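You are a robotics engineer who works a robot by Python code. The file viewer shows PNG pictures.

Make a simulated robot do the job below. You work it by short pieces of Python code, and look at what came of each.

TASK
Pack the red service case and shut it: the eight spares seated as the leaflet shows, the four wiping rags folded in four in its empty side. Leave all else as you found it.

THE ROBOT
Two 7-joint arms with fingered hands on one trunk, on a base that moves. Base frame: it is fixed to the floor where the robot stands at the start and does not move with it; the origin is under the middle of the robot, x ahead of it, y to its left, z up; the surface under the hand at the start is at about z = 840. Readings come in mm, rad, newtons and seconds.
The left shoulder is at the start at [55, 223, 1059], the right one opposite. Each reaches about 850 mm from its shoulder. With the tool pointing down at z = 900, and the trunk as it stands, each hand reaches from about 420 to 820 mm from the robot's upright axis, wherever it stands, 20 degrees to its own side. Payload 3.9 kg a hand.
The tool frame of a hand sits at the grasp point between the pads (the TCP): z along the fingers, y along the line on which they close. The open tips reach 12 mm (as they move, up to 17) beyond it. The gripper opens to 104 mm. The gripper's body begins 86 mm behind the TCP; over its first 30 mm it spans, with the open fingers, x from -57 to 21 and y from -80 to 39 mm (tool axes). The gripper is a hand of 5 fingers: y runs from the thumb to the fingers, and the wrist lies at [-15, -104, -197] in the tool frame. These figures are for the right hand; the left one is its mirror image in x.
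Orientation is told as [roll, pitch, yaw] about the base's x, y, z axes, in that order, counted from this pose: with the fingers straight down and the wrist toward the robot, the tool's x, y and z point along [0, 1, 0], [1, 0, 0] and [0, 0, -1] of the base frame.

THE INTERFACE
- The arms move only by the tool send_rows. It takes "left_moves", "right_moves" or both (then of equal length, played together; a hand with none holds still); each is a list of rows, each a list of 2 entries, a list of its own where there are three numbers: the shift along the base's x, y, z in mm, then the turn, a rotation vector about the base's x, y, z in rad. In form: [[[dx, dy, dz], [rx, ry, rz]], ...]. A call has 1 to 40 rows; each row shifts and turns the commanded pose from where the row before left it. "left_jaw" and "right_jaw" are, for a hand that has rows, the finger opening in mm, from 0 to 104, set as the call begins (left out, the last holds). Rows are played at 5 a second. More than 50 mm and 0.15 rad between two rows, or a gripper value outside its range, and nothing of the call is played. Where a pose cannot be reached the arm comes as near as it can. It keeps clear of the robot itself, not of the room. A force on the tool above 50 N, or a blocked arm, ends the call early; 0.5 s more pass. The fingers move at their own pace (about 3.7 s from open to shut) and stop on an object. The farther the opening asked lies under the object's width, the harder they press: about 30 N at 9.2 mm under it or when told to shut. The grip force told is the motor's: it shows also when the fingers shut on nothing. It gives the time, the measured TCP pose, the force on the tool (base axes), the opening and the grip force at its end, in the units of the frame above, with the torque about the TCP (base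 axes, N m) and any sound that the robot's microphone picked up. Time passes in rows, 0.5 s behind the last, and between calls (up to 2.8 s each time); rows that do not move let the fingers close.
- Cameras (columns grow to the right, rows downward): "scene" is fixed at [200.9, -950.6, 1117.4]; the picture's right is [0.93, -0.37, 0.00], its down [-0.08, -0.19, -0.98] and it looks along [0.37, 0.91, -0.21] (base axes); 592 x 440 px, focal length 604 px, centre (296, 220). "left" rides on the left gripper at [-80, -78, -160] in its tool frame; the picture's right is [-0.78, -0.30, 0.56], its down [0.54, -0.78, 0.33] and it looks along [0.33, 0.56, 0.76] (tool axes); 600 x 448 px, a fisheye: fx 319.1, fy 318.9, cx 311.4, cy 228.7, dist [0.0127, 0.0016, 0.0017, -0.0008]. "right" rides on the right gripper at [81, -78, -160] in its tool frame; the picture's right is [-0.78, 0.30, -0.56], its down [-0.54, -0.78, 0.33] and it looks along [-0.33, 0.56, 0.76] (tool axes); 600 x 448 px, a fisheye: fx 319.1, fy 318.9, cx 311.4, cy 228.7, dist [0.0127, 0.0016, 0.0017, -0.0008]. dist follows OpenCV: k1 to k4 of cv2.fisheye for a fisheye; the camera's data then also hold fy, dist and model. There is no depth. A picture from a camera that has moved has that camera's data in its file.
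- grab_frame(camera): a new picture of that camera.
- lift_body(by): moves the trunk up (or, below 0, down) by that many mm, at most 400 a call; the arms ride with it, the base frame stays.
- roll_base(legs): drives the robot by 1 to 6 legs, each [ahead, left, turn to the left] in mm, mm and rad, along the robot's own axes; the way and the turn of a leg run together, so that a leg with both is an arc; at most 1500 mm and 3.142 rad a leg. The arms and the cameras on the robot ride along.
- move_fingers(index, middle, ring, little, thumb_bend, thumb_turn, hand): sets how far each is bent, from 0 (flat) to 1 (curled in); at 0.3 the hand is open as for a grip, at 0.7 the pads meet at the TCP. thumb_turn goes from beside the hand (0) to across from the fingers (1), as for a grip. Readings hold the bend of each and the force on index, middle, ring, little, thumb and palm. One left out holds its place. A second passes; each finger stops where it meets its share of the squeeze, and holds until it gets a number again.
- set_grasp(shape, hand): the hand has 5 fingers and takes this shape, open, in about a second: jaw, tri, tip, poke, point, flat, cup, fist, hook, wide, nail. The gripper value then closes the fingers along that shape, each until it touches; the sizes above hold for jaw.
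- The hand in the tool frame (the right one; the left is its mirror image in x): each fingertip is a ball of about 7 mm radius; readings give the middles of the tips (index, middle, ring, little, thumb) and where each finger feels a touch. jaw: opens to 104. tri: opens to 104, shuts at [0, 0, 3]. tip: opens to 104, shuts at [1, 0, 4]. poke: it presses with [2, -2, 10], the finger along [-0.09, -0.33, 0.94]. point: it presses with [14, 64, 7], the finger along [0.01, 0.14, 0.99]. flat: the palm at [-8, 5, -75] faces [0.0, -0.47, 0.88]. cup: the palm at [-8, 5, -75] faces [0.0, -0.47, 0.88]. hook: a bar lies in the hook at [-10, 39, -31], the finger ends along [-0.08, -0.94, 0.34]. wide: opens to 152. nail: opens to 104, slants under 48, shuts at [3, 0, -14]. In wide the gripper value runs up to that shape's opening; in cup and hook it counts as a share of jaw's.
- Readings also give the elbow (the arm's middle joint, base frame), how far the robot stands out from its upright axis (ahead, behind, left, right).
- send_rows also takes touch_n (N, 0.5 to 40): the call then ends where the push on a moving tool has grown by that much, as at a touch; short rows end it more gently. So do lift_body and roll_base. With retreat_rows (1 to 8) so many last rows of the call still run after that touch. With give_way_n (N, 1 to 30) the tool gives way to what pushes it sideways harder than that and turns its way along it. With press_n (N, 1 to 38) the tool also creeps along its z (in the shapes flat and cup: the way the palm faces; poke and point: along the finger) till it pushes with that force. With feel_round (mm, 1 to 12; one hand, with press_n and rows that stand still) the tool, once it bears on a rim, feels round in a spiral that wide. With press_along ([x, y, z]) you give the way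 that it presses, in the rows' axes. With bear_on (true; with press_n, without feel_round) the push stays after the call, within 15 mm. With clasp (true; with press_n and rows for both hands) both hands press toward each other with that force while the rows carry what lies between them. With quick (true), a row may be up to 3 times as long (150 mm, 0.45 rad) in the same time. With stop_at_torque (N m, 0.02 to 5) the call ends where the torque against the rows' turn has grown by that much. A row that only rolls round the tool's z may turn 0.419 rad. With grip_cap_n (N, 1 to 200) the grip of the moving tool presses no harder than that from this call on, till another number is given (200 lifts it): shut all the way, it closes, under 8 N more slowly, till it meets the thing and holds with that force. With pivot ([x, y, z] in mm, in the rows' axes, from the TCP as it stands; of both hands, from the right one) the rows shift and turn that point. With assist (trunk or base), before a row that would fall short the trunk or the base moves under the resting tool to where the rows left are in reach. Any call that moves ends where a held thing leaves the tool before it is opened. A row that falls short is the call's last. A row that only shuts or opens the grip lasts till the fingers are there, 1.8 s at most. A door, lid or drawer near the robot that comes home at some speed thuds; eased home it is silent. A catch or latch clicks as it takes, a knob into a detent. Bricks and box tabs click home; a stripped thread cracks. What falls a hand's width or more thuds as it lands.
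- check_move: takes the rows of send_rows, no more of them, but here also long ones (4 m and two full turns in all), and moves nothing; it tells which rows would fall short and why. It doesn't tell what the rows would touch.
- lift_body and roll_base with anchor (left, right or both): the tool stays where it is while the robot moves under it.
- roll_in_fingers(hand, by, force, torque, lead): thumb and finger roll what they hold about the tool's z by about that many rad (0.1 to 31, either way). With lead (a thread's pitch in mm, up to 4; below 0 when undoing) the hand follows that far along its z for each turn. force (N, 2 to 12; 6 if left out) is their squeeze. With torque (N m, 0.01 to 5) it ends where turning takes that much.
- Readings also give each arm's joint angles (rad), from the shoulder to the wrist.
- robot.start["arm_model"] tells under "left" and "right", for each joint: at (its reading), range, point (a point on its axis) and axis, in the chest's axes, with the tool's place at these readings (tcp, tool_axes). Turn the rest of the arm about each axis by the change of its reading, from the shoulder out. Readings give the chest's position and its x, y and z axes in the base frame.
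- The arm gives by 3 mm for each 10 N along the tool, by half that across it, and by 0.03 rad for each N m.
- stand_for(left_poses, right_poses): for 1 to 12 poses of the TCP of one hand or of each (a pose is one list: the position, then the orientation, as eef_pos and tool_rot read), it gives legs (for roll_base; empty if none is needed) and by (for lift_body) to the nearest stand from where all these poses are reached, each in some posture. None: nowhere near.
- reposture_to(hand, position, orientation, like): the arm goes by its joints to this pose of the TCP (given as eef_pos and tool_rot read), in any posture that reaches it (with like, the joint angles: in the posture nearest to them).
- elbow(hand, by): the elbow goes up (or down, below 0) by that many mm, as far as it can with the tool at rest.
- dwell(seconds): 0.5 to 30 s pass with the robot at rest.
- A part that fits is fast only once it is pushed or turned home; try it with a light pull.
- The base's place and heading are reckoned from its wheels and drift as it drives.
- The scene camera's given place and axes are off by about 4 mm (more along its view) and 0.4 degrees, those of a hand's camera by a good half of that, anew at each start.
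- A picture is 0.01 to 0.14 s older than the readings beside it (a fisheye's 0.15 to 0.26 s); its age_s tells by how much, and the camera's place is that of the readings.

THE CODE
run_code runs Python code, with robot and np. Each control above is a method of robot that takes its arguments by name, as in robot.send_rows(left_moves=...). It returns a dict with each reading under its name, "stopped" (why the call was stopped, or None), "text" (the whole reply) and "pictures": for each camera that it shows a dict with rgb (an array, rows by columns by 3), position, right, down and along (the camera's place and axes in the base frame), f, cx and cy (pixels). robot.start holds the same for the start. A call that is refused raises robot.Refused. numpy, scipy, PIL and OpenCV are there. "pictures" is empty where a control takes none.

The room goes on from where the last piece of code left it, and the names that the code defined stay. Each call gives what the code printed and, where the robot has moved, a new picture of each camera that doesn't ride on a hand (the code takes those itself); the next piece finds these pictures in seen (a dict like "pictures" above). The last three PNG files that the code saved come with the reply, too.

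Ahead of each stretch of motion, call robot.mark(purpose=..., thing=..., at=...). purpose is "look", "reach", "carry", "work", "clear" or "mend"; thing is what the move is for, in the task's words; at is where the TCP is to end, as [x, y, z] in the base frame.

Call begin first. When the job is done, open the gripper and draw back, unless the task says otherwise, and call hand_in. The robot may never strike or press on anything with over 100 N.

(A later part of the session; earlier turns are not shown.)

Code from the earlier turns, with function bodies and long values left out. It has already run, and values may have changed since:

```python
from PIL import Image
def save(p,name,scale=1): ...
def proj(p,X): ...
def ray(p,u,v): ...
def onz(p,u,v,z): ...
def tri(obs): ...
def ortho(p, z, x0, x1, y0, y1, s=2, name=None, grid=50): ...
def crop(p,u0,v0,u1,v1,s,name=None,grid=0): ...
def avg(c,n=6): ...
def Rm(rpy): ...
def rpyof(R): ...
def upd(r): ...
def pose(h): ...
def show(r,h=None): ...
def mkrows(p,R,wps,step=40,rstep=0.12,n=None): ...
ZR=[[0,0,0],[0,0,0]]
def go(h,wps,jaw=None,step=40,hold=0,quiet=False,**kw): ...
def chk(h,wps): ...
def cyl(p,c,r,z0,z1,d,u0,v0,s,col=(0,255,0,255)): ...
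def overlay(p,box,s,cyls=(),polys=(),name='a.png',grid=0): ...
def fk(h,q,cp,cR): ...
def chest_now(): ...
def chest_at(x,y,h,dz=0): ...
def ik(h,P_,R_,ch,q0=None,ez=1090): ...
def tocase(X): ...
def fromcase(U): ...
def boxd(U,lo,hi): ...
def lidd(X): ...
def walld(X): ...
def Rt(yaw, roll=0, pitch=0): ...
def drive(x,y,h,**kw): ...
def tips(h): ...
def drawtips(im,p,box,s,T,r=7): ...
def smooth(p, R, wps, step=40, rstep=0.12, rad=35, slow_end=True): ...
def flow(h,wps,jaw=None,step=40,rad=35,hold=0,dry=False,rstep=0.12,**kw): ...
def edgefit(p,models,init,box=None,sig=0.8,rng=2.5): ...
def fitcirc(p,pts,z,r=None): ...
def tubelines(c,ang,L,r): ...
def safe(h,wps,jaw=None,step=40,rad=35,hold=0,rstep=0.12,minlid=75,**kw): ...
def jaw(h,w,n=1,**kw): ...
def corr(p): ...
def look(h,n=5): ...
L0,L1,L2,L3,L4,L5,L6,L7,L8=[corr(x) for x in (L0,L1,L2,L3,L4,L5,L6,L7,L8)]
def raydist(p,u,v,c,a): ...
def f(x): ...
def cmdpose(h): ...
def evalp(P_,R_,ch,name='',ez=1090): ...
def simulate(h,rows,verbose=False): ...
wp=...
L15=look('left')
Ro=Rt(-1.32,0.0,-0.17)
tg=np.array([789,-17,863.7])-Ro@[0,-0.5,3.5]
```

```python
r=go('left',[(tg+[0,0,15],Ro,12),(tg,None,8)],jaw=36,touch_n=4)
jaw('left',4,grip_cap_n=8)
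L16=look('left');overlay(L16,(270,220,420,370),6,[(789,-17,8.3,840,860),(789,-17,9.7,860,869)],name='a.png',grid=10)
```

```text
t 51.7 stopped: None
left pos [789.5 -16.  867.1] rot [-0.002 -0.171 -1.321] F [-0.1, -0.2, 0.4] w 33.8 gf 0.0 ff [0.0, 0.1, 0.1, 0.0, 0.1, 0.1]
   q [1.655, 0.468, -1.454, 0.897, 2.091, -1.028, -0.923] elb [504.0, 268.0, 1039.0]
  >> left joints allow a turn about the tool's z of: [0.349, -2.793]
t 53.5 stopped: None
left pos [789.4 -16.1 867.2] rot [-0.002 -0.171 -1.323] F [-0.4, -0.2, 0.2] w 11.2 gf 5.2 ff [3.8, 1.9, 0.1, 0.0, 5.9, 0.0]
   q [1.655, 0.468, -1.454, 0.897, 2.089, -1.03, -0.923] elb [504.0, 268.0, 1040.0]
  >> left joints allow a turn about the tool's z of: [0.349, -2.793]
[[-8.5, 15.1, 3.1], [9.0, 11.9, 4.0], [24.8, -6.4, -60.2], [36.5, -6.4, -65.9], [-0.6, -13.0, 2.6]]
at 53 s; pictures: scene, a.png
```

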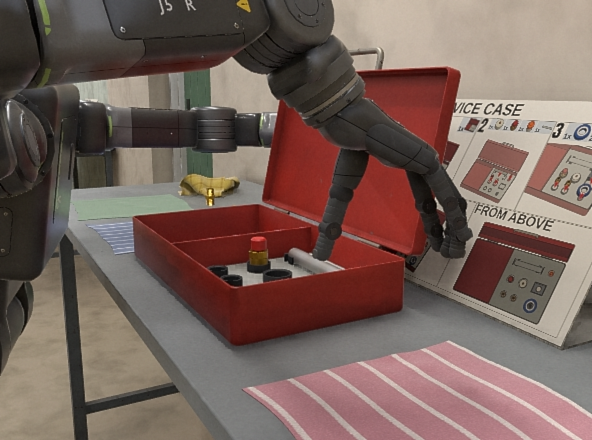

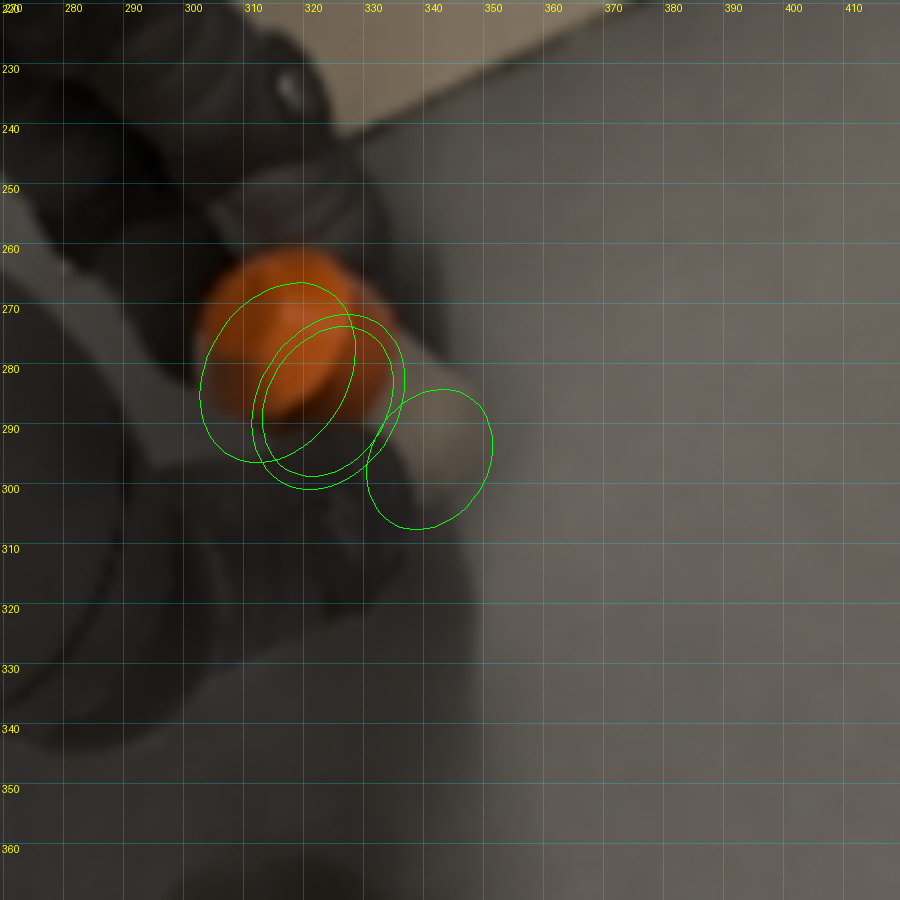

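```python
p,R=pose('left')
robot.mark(purpose='carry',thing='orange spare',at=[546,-291,890])
r=go('left',[(p+[-1,3,25],Rt(-1.3,0.02,-0.22))],step=13)
L17=look('left');crop(L17,280,240,380,330,9,'a.png',10)
Rs=Rt(-0.15,0,-0.23)
wp=[([773,110,930],Rt(-1.28,0.04,-0.25)),([715,225,960],Rt(-1.0,0.02,-0.15)),([570,230,985],Rt(-0.65)),([492,165,1000],Rt(-0.55)),([487,80,1000],Rt(-0.45)),([495,-80,975],Rt(-0.3,0,-0.1)),([535,-288,945],Rs),([545,-291,912],None)]
flow('left',wp,dry=True)
```

```text
t 54.4 stopped: None
left pos [788.2 -13.6 892.5] rot [ 0.021 -0.222 -1.3  ] F [-0.5, -0.5, 0.3] w 11.0 gf 5.2 ff [3.7, 1.7, 0.0, 0.0, 5.4, 0.0]
   q [1.67, 0.525, -1.429, 0.99, 2.075, -0.986, -0.871] elb [499.0, 286.0, 1045.0]
  >> left joints allow a turn about the tool's z of: [0.524, -2.793]
sim min: arm-lid 108 cam-lid 57 hand-lid 18 arm-wall 71 hand-wall 19; end elbow [ 472.   36. 1133.] [ 1.98 -0.26 -1.72  1.5   0.97 -1.56  1.81]
26 every row is in reach
at 54 s; pictures: scene, a.png
```

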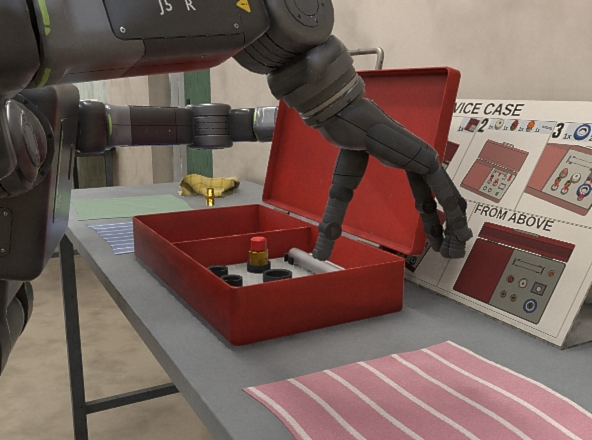

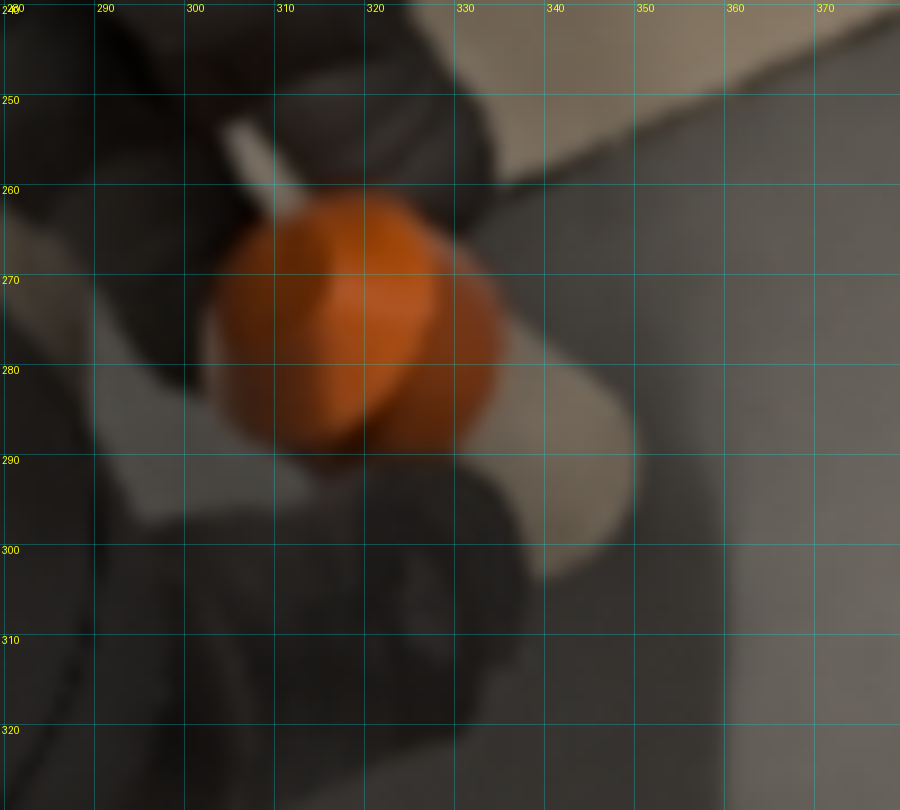

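```python
wp=[([773,110,930],Rt(-1.28,0.04,-0.25)),([715,225,960],Rt(-1.0,0.02,-0.15)),([570,230,985],Rt(-0.65)),([492,165,1000],Rt(-0.55)),([487,80,1000],Rt(-0.45)),([495,-80,975],Rt(-0.3,0,-0.1)),([533,-288,945],Rs),([543,-291,914],None)]
r=safe('left',wp,step=38)
L18=look('left');save(L18,'a.png',2);crop(L18,280,240,400,340,9,'b.png',10)
R4=look('right');crop(R4,0,60,180,260,5,'c.png',10)
```

```text
t 60.5 stopped: None
left pos [ 542.5 -291.2  913.6] rot [-0.002 -0.236 -0.157] F [-0.6, -0.4, 0.4] w 11.5 gf 8.0 ff [5.8, 2.3, 0.1, 0.1, 7.4, 0.1]
   q [1.904, -0.243, -1.651, 1.531, 0.881, -1.63, 1.773] elb [478.0, 41.0, 1113.0]
  >> left joints allow a turn about the tool's z of: [2.618, -0.349]
at 60 s; pictures: scene, a.png, b.png, c.png
```

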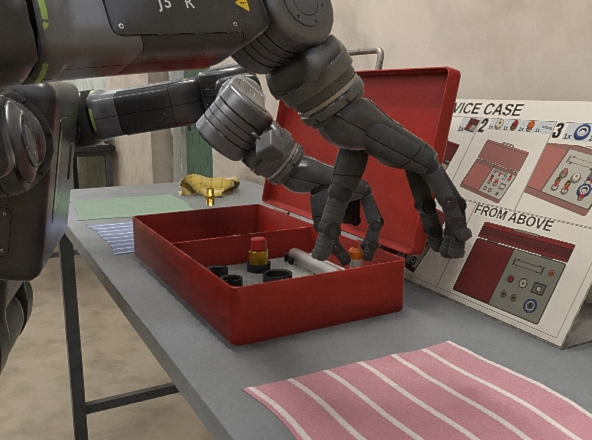

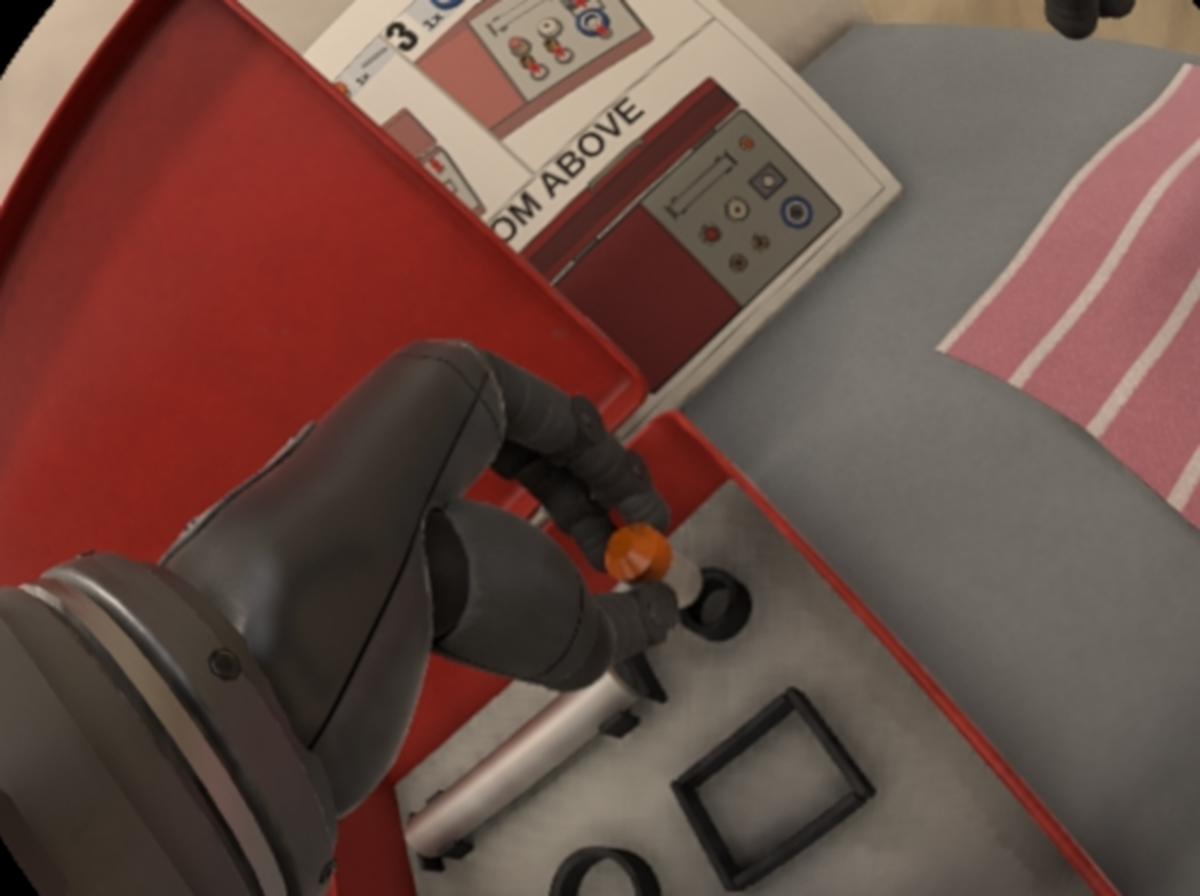

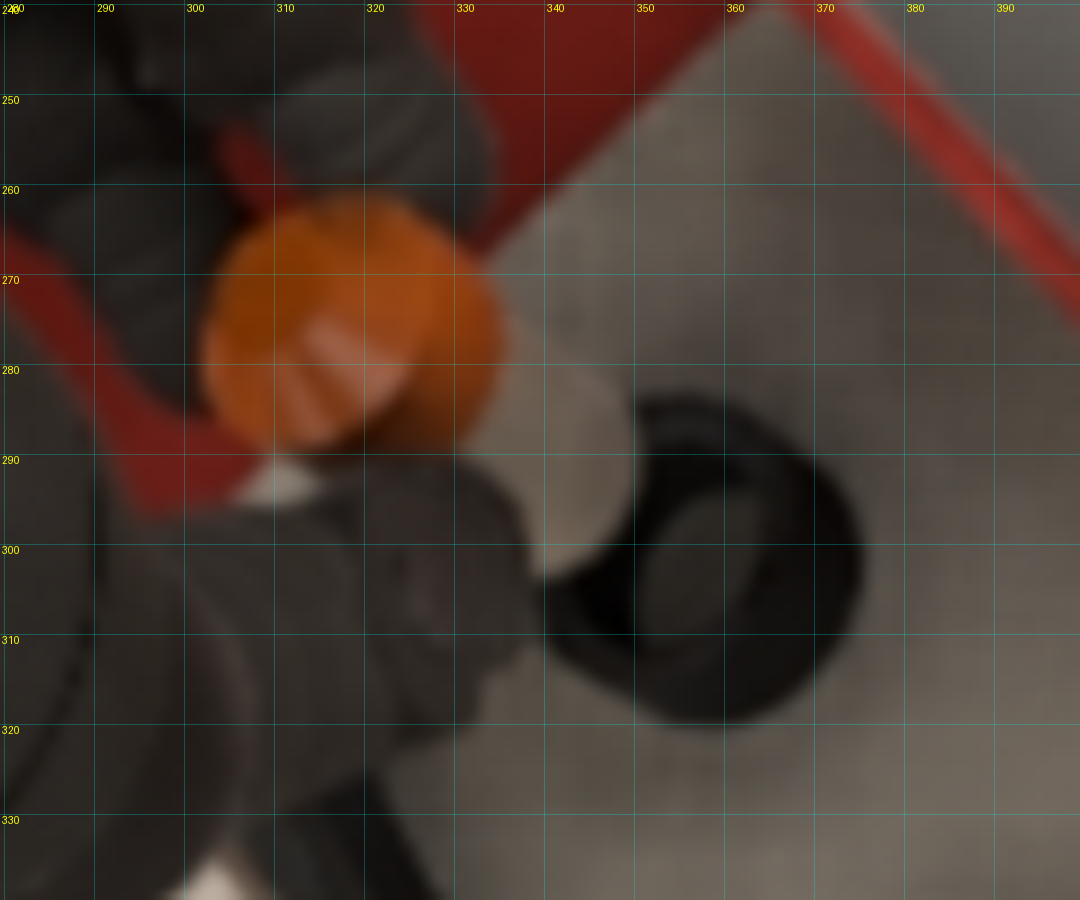

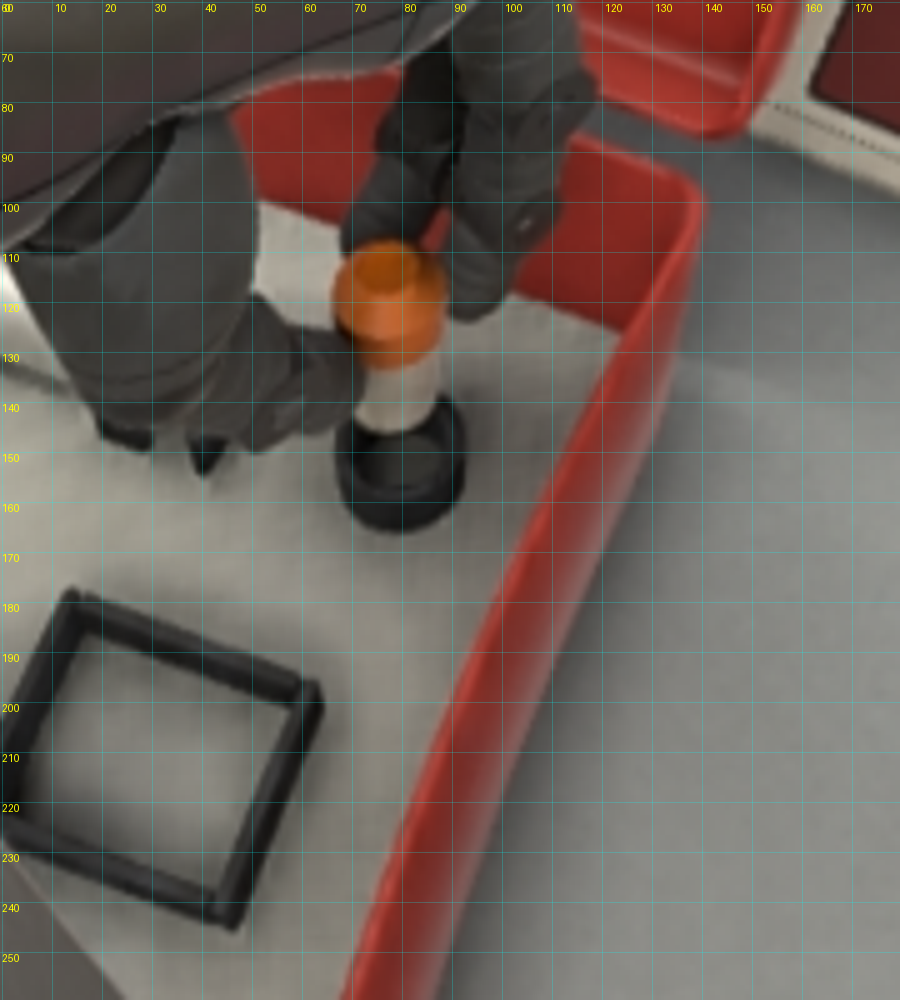

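```python
zb=L18['tcp'][2]-27.2;print(L18['tcp'],zb)
print('part bottom',fitcirc(L18,[(348,283),(350.7,288),(350.6,293),(348,299),(343,303),(339,304)],zb,8.3))
print('part top',fitcirc(L18,[(318,261),(326,266),(328,273),(322,285),(312,290),(304,286),(302,279),(306,267)],zb+29))
print('ring bottom',fitcirc(L18,[(370,290.5),(374.5,296),(375.7,303),(373,311),(367,318),(359,320.7),(352,319)],862))
print('ring top',fitcirc(L18,[(350,284),(356,283),(363,285.5),(339,306),(341,311)],876,12))
print('R part bottom',fitcirc(R4,[(71,143),(74,145.3),(78,146),(83,144.5),(86,141.5)],zb,8.3))
print('R part top',fitcirc(R4,[(77,107.5),(66,118),(88.5,117),(70,110),(85,110)],zb+29,9.7))
print('R ring bottom',fitcirc(R4,[(67.5,158),(72,164),(79,166),(87,163),(91.5,156)],862))
S2=avg('scene',3);crop(S2,320,200,410,280,10,'c.png',10)
```

```text
[ 542.76724052 -291.32962863  913.67768858] 886.4776885793374
part bottom (array([ 547.7, -293. ]), np.float64(0.2))
part top (array([ 548.2, -292.9,   10. ]), np.float64(0.9))
ring bottom (array([ 546.7, -294.4,   12.3]), np.float64(0.2))
ring top (array([ 545.4, -295.4]), np.float64(0.4))
R part bottom (array([ 547.7, -287.5]), np.float64(0.1))
R part top (array([ 547.6, -287.1]), np.float64(0.4))
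R ring bottom (array([ 546.2, -288.6,   12. ]), np.float64(0.1))
at 60 s; pictures: c.png
```

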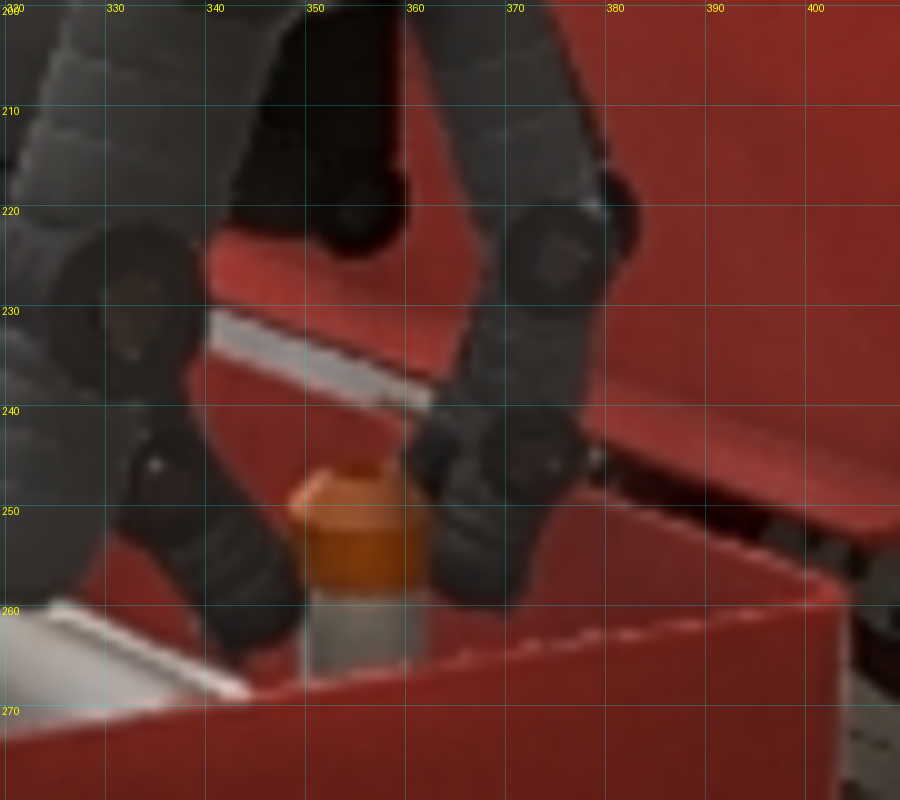

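```python
look('left',1);p,R=pose('left')
r=go('left',[(p+[-1.3,-1.4,-7],None,10),(p+[-1.3,-1.4,-27],None,3)],touch_n=3)
L19=look('left');crop(L19,280,240,400,340,7,'b.png',10)
R4=look('right');crop(R4,20,90,140,210,6,'c.png',10)
```

```text
t 62.4 stopped: stopped in row 6 (left hand): the force on the tool changed by as much as was asked; the commanded pose now lies on the row's line, as far along as the tool got
left pos [ 541.9 -292.6  897.6] rot [ 0.002 -0.234 -0.148] F [-0.2, -0.2, 0.2] w 11.5 gf 8.0 ff [6.5, 2.6, 0.0, 0.0, 7.6, 0.0]
   q [1.827, -0.251, -1.63, 1.522, 0.808, -1.669, 1.758] elb [480.0, 38.0, 1088.0]
  >> left joints allow a turn about the tool's z of: [2.618, -0.349]
  >> stopped in row 6 (left hand): the force on the tool changed by as much as was asked; the commanded pose now lies on the row's line, as far along as the tool got
at 62 s; pictures: scene, b.png, c.png
```

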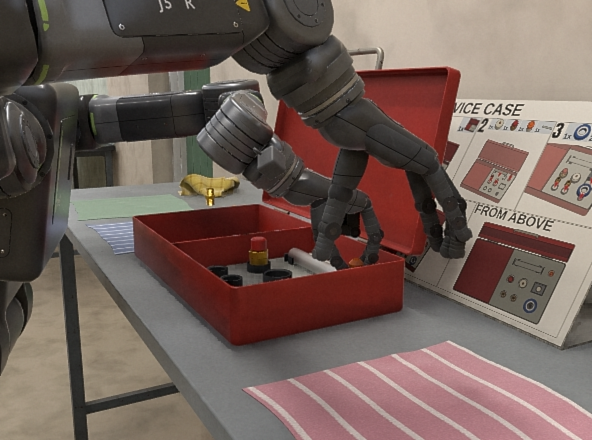

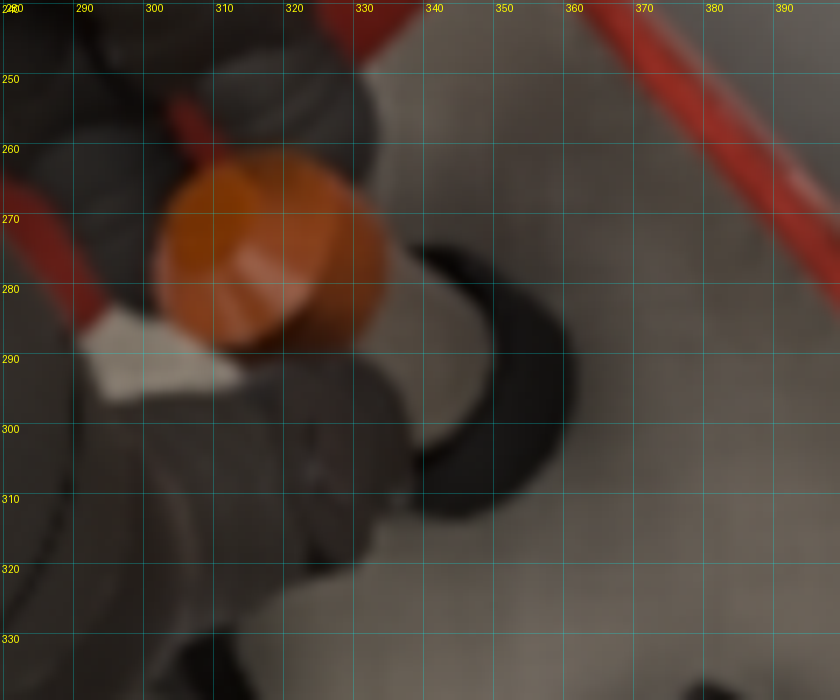

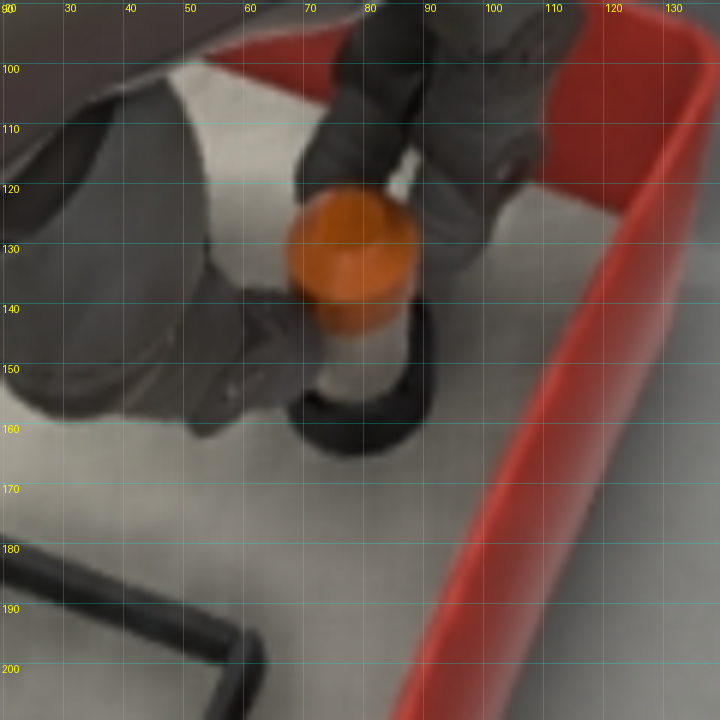

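```python
robot.mark(purpose='work',thing='orange spare',at=[542,-293,889])
r=upd(robot.send_rows(left_moves=[ZR]*7,press_n=4,press_along=[0,0,-1]));show(r,'left');print(r['left_ft_torque'],r['left_fingertips'],r.get('left_touch'))
L19=look('left');crop(L19,280,240,400,340,7,'b.png',10)
R4=look('right');crop(R4,20,90,140,210,6,'c.png',10)
```

```text
t 64.0 stopped: None
left pos [ 541.7 -292.6  889.6] rot [ 0.    -0.234 -0.148] F [0.9, 0.1, 0.8] w 11.5 gf 8.4 ff [6.6, 3.0, 0.0, 0.1, 7.3, 0.1]
   q [1.813, -0.253, -1.642, 1.522, 0.794, -1.663, 1.766] elb [480.0, 37.0, 1084.0]
  >> left joints allow a turn about the tool's z of: [2.618, -0.349]
[0.08, 0.01, 0.05] [[-8.5, 15.1, 3.1], [8.8, 11.8, 3.3], [25.2, -3.8, -65.2], [36.7, -5.7, -70.4], [-0.2, -11.5, 2.4]] [[-7.2, 10.3, 3.1], [5.4, 8.3, 2.8], None, None, [-0.5, -7.5, 3.3]]
at 64 s; pictures: scene, b.png, c.png
```

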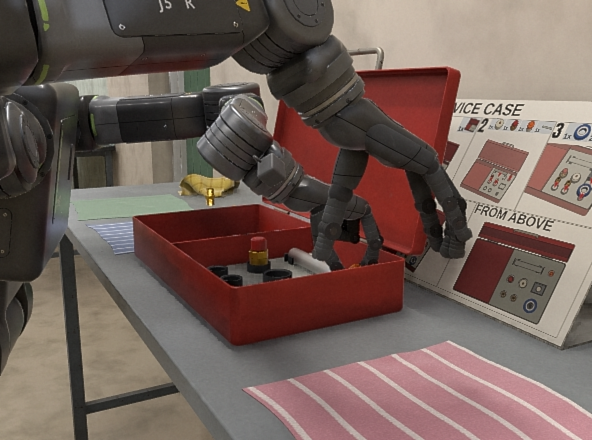

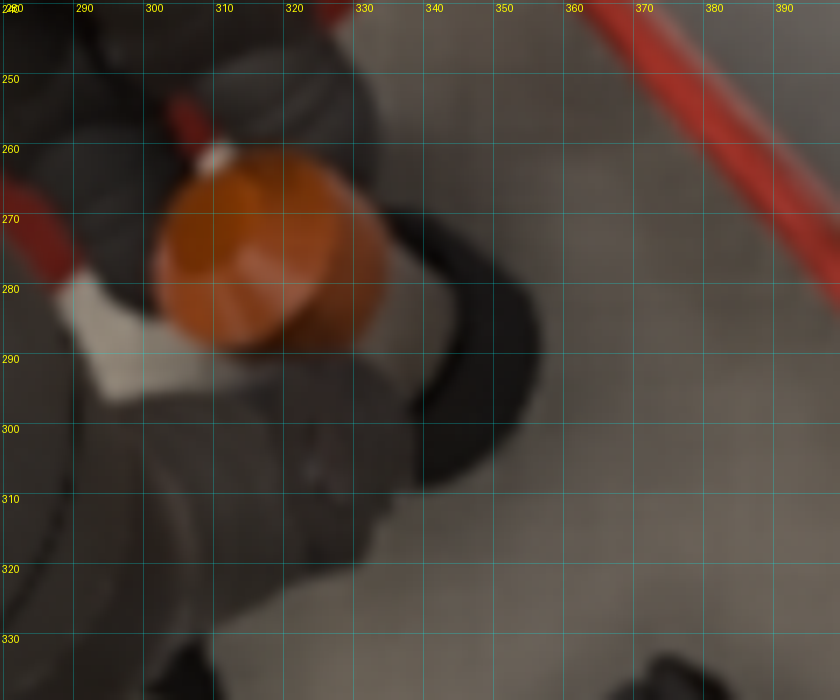

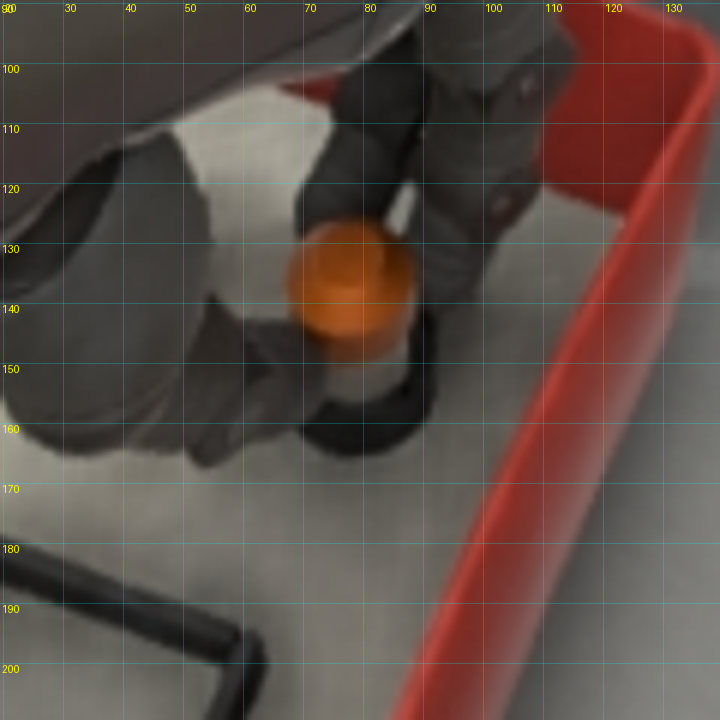

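```python
robot.mark(purpose='clear',thing='orange spare',at=[535,-290,940])
jaw('left',28)
look('left',1);p,R=pose('left')
r=safe('left',[(p+[-1,0,22],None),(p+[-10,8,55],None)],step=18)
L20=look('left');crop(L20,280,240,440,400,5,'b.png',10)
print(tri([(L4,512.3,92),(L3,498,76)]))
print('white bottom',fitcirc(L4,[(497,120),(503,127),(513,130.3),(524,128),(532,121)],840),fitcirc(L3,[(488,96),(493,101),(501,102.5),(508,100),(513,95)],840))
for z in (864,866,868): print(z,fitcirc(L4,[(493,97),(499,86),(513,81.3),(526,86),(532.3,98),(526,108),(513,112),(499,107)],z),fitcirc(L15,[(598,250),(584,255),(575,268),(573,284),(579,297),(590,304)],z))
print(fitcirc(L15,[(578,305),(586,316),(597,321)],840,17.5))
crop(L15,520,230,600,340,8,'c.png',10)
```

```text
t 65.8 stopped: None
left pos [ 541.1 -292.1  889.2] rot [ 0.    -0.234 -0.148] F [-0.2, -0.4, 0.4] w 26.0 gf 0.1 ff [0.1, 0.0, 0.0, 0.0, 0.0, 0.1]
   q [1.813, -0.251, -1.642, 1.527, 0.794, -1.665, 1.768] elb [481.0, 38.0, 1083.0]
  >> left joints allow a turn about the tool's z of: [2.618, -0.349]
[[-9.0, 20.2, 4.2], [9.0, 21.3, 3.9], [24.9, -6.8, -56.2], [36.1, -9.6, -63.0], [0.5, -22.0, 2.9]]
t 67.1 stopped: None
left pos [ 531.4 -284.4  944.1] rot [ 0.    -0.234 -0.148] F [0.0, -0.5, 0.5] w 26.0 gf 0.0 ff [0.0, 0.1, 0.0, 0.0, 0.0, 0.0]
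   q [1.888, -0.232, -1.531, 1.566, 0.859, -1.747, 1.717] elb [480.0, 44.0, 1109.0]
  >> left joints allow a turn about the tool's z of: [2.793, -0.524]
(array([633.7,  14.1, 859.4]), [[-0.4, 0.4], [0.2, -0.3]])
white bottom (array([631.4,  21.3,  16.5]), np.float64(0.3)) (array([631.9,  22.6,  16.5]), np.float64(0.4))
864 (array([631. ,  21.7,  16. ]), np.float64(0.2)) (array([632.3,  17.6,  15.1]), np.float64(0.3))
866 (array([630.4,  23.4,  15.8]), np.float64(0.2)) (array([632.7,  18.3,  14.9]), np.float64(0.3))
868 (array([629.8,  25. ,  15.7]), np.float64(0.2)) (array([633.2,  19. ,  14.7]), np.float64(0.3))
(array([627.5,  18.1]), np.float64(0.1))
at 67 s; pictures: scene, b.png, c.png
```

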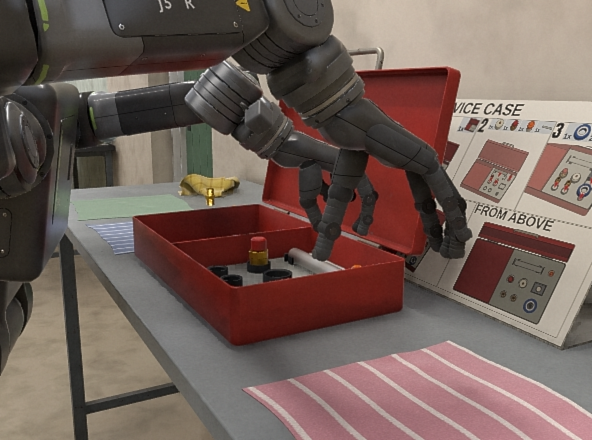

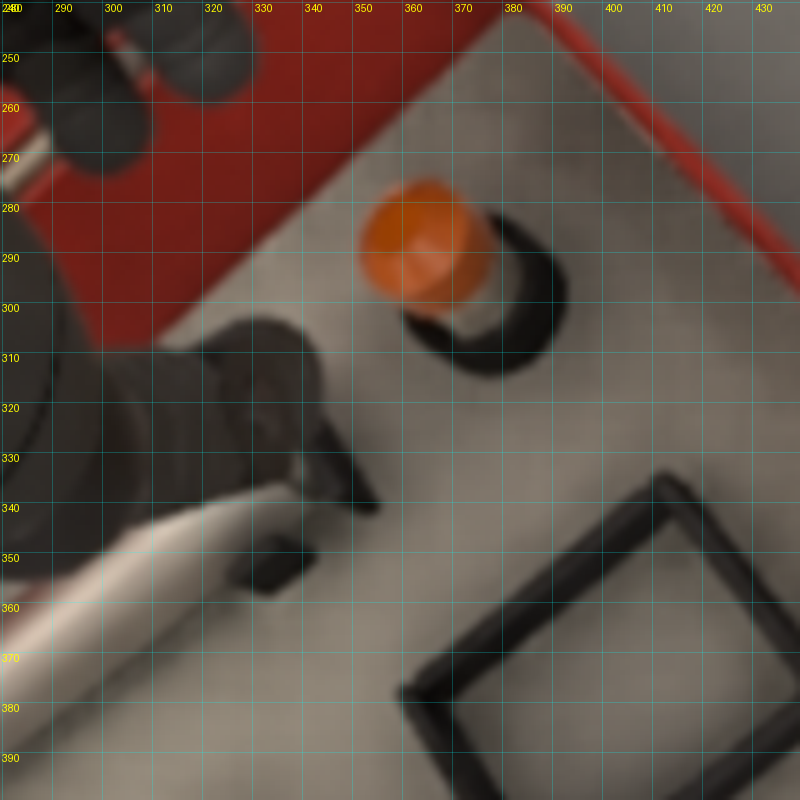

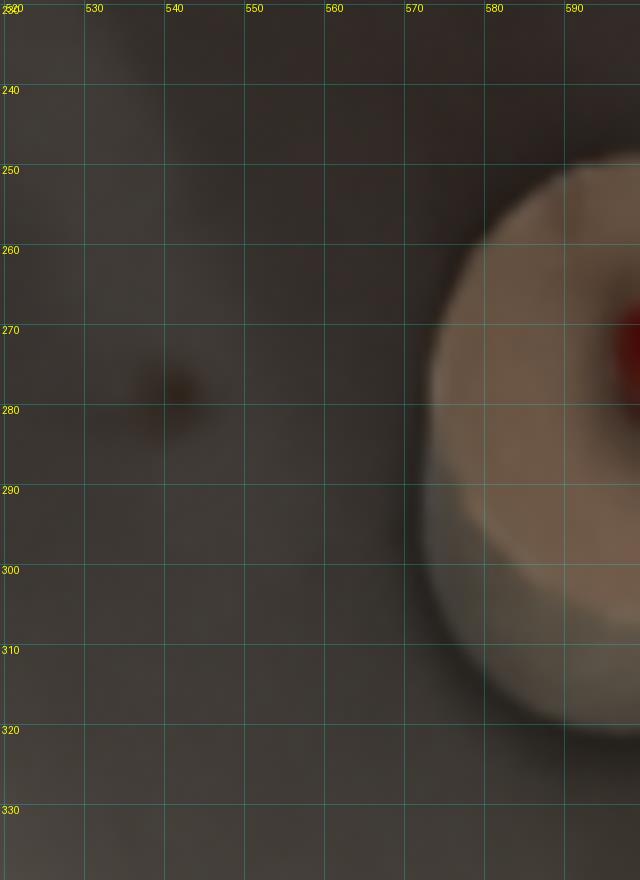

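```python
def lidpts(d0,v,l):
    t=0.24;return fromcase([7+d0*np.cos(t)+l*np.sin(t),v,917.6-d0*np.sin(t)+l*np.cos(t)])
LP=[[lidpts(0,3,0),lidpts(0,3,236),lidpts(24,3,236),lidpts(24,3,0),lidpts(0,3,0)],[lidpts(0,3,0),lidpts(0,-434,0),lidpts(0,-434,236),lidpts(0,3,236)],[lidpts(24,3,0),lidpts(24,-434,0),lidpts(24,-434,236),lidpts(24,3,236)]]
a=overlay(L4,(300,0,600,300),2,polys=LP,name=None);b=overlay(L6,(60,0,460,300),2,polys=LP,name=None)
im=Image.new('RGB',(1400,600));im.paste(a,(0,0));im.paste(b,(600,0));im.save('a.png')
overlay(S2,(240,30,490,290),4,polys=LP,name='b.png')
SP=np.array([[-9,33,3,7],[-12,42,-14,8],[-14,46,-40,9],[-14,22,-82,11],[9,46,-42,9],[0,-33,3,8],[0,-46,-18,9],[0,-54,-50,13],[0,-45,-90,17],[-85,-86,-171,25],[15,-70,-150,42],[15,-104,-197,48],[27,0,-38,8],[44,0,-50,8],[47,10,-80,12]],float)
ch=chest_now();qn=np.array([1.67,0.572,-1.419,1.065,2.059,-0.942,-0.827])
for yw in (-1.5,-1.65,-1.8,-1.95):
  for ro in (-0.3,-0.45,-0.6):
    for pi in (-0.1,-0.25):
        R_=Rt(yw,ro,pi);P_=np.array([631,20,859.]);q,e,pts=ik('left',P_,R_,ch,qn,1040)
        X=P_+SP[:,:3]@R_.T;d=lidd(X)-SP[:,3];arm=np.linspace(pts[3],pts[5],12)
        print(yw,ro,pi,'err %.0f fing %.0f cam %.0f wrist %.0f arm %.0f wall %.0f'%(e,d[:9].min(),d[9],d[10:12].min(),lidd(arm).min()-42,(walld(X)-SP[:,3]).min()),q.round(2))
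```

```text
-1.5 -0.3 -0.1 err 0 fing 27 cam -17 wrist 38 arm 38 wall 97 [ 1.65  0.74 -1.53  1.39  2.25 -1.18 -0.78]
-1.5 -0.3 -0.25 err 0 fing 26 cam 8 wrist 43 arm 56 wall 96 [ 1.65  0.79 -1.6   1.4   2.43 -1.1  -0.95]
-1.5 -0.45 -0.1 err 0 fing 33 cam -13 wrist 60 arm 51 wall 70 [ 1.66  0.67 -1.58  1.23  2.38 -1.3  -0.81]
-1.5 -0.45 -0.25 err 0 fing 32 cam 11 wrist 64 arm 68 wall 69 [ 1.66  0.71 -1.64  1.24  2.56 -1.24 -0.98]
-1.5 -0.6 -0.1 err 0 fing 39 cam 14 wrist 81 arm 58 wall 46 [ 1.66  0.59 -1.64  1.07  2.52 -1.42 -0.84]
-1.5 -0.6 -0.25 err 0 fing 35 cam 29 wrist 85 arm 74 wall 45 [ 1.66  0.63 -1.72  1.07  2.7  -1.38 -1.  ]
-1.65 -0.3 -0.1 err 0 fing 21 cam -15 wrist 49 arm 39 wall 80 [ 1.65  0.67 -1.53  1.28  2.29 -1.31 -0.92]
-1.65 -0.3 -0.25 err 0 fing 21 cam 11 wrist 56 arm 58 wall 75 [ 1.65  0.71 -1.6   1.27  2.47 -1.25 -1.08]
-1.65 -0.45 -0.1 err 0 fing 27 cam 1 wrist 71 arm 46 wall 54 [ 1.66  0.59 -1.58  1.11  2.4  -1.44 -0.94]
-1.65 -0.45 -0.25 err 0 fing 27 cam 21 wrist 77 arm 64 wall 50 [ 1.66  0.62 -1.65  1.1   2.58 -1.4  -1.09]
-1.65 -0.6 -0.1 err 0 fing 33 cam 28 wrist 91 arm 46 wall 31 [ 1.67  0.5  -1.66  0.92  2.52 -1.58 -0.96]
-1.65 -0.6 -0.25 err 0 fing 31 cam 42 wrist 97 arm 60 wall 27 [ 1.67  0.52 -1.74  0.9   2.71 -1.56 -1.1 ]
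-1.8 -0.3 -0.1 err 0 fing 15 cam -7 wrist 59 arm 35 wall 66 [ 1.66  0.6  -1.53  1.18  2.31 -1.44 -1.05]
-1.8 -0.3 -0.25 err 0 fing 16 cam 19 wrist 68 arm 55 wall 57 [ 1.66  0.63 -1.6   1.15  2.5  -1.41 -1.2 ]
-1.8 -0.45 -0.1 err 0 fing 21 cam 15 wrist 79 arm 36 wall 41 [ 1.66  0.5  -1.58  0.99  2.4  -1.58 -1.06]
-1.8 -0.45 -0.25 err 0 fing 22 cam 34 wrist 88 arm 52 wall 33 [ 1.67  0.52 -1.66  0.95  2.59 -1.56 -1.2 ]
-1.8 -0.6 -0.1 err 0 fing 27 cam 42 wrist 99 arm 27 wall 19 [ 1.67  0.39 -1.67  0.77  2.51 -1.73 -1.08]
-1.8 -0.6 -0.25 err 0 fing 27 cam 56 wrist 107 arm 38 wall 12 [ 1.67  0.39 -1.78  0.72  2.72 -1.74 -1.21]
-1.95 -0.3 -0.1 err 0 fing 10 cam 7 wrist 66 arm 28 wall 53 [ 1.66  0.52 -1.53  1.07  2.31 -1.57 -1.18]
-1.95 -0.3 -0.25 err 0 fing 12 cam 31 wrist 78 arm 46 wall 42 [ 1.66  0.54 -1.61  1.01  2.5  -1.56 -1.31]
-1.95 -0.45 -0.1 err 0 fing 15 cam 29 wrist 85 arm 21 wall 31 [ 1.67  0.41 -1.58  0.87  2.38 -1.72 -1.18]
-1.95 -0.45 -0.25 err 0 fing 17 cam 48 wrist 97 arm 35 wall 20 [ 1.67  0.42 -1.68  0.8   2.58 -1.73 -1.31]
-1.95 -0.6 -0.1 err 0 fing 21 cam 54 wrist 104 arm 3 wall 10 [ 1.67  0.27 -1.7   0.6   2.49 -1.89 -1.21]
-1.95 -0.6 -0.25 err 0 fing 23 cam 70 wrist 114 arm 6 wall 0 [ 1.67  0.25 -1.86  0.5   2.74 -1.93 -1.35]
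at 67 s; pictures: a.png, b.png
```

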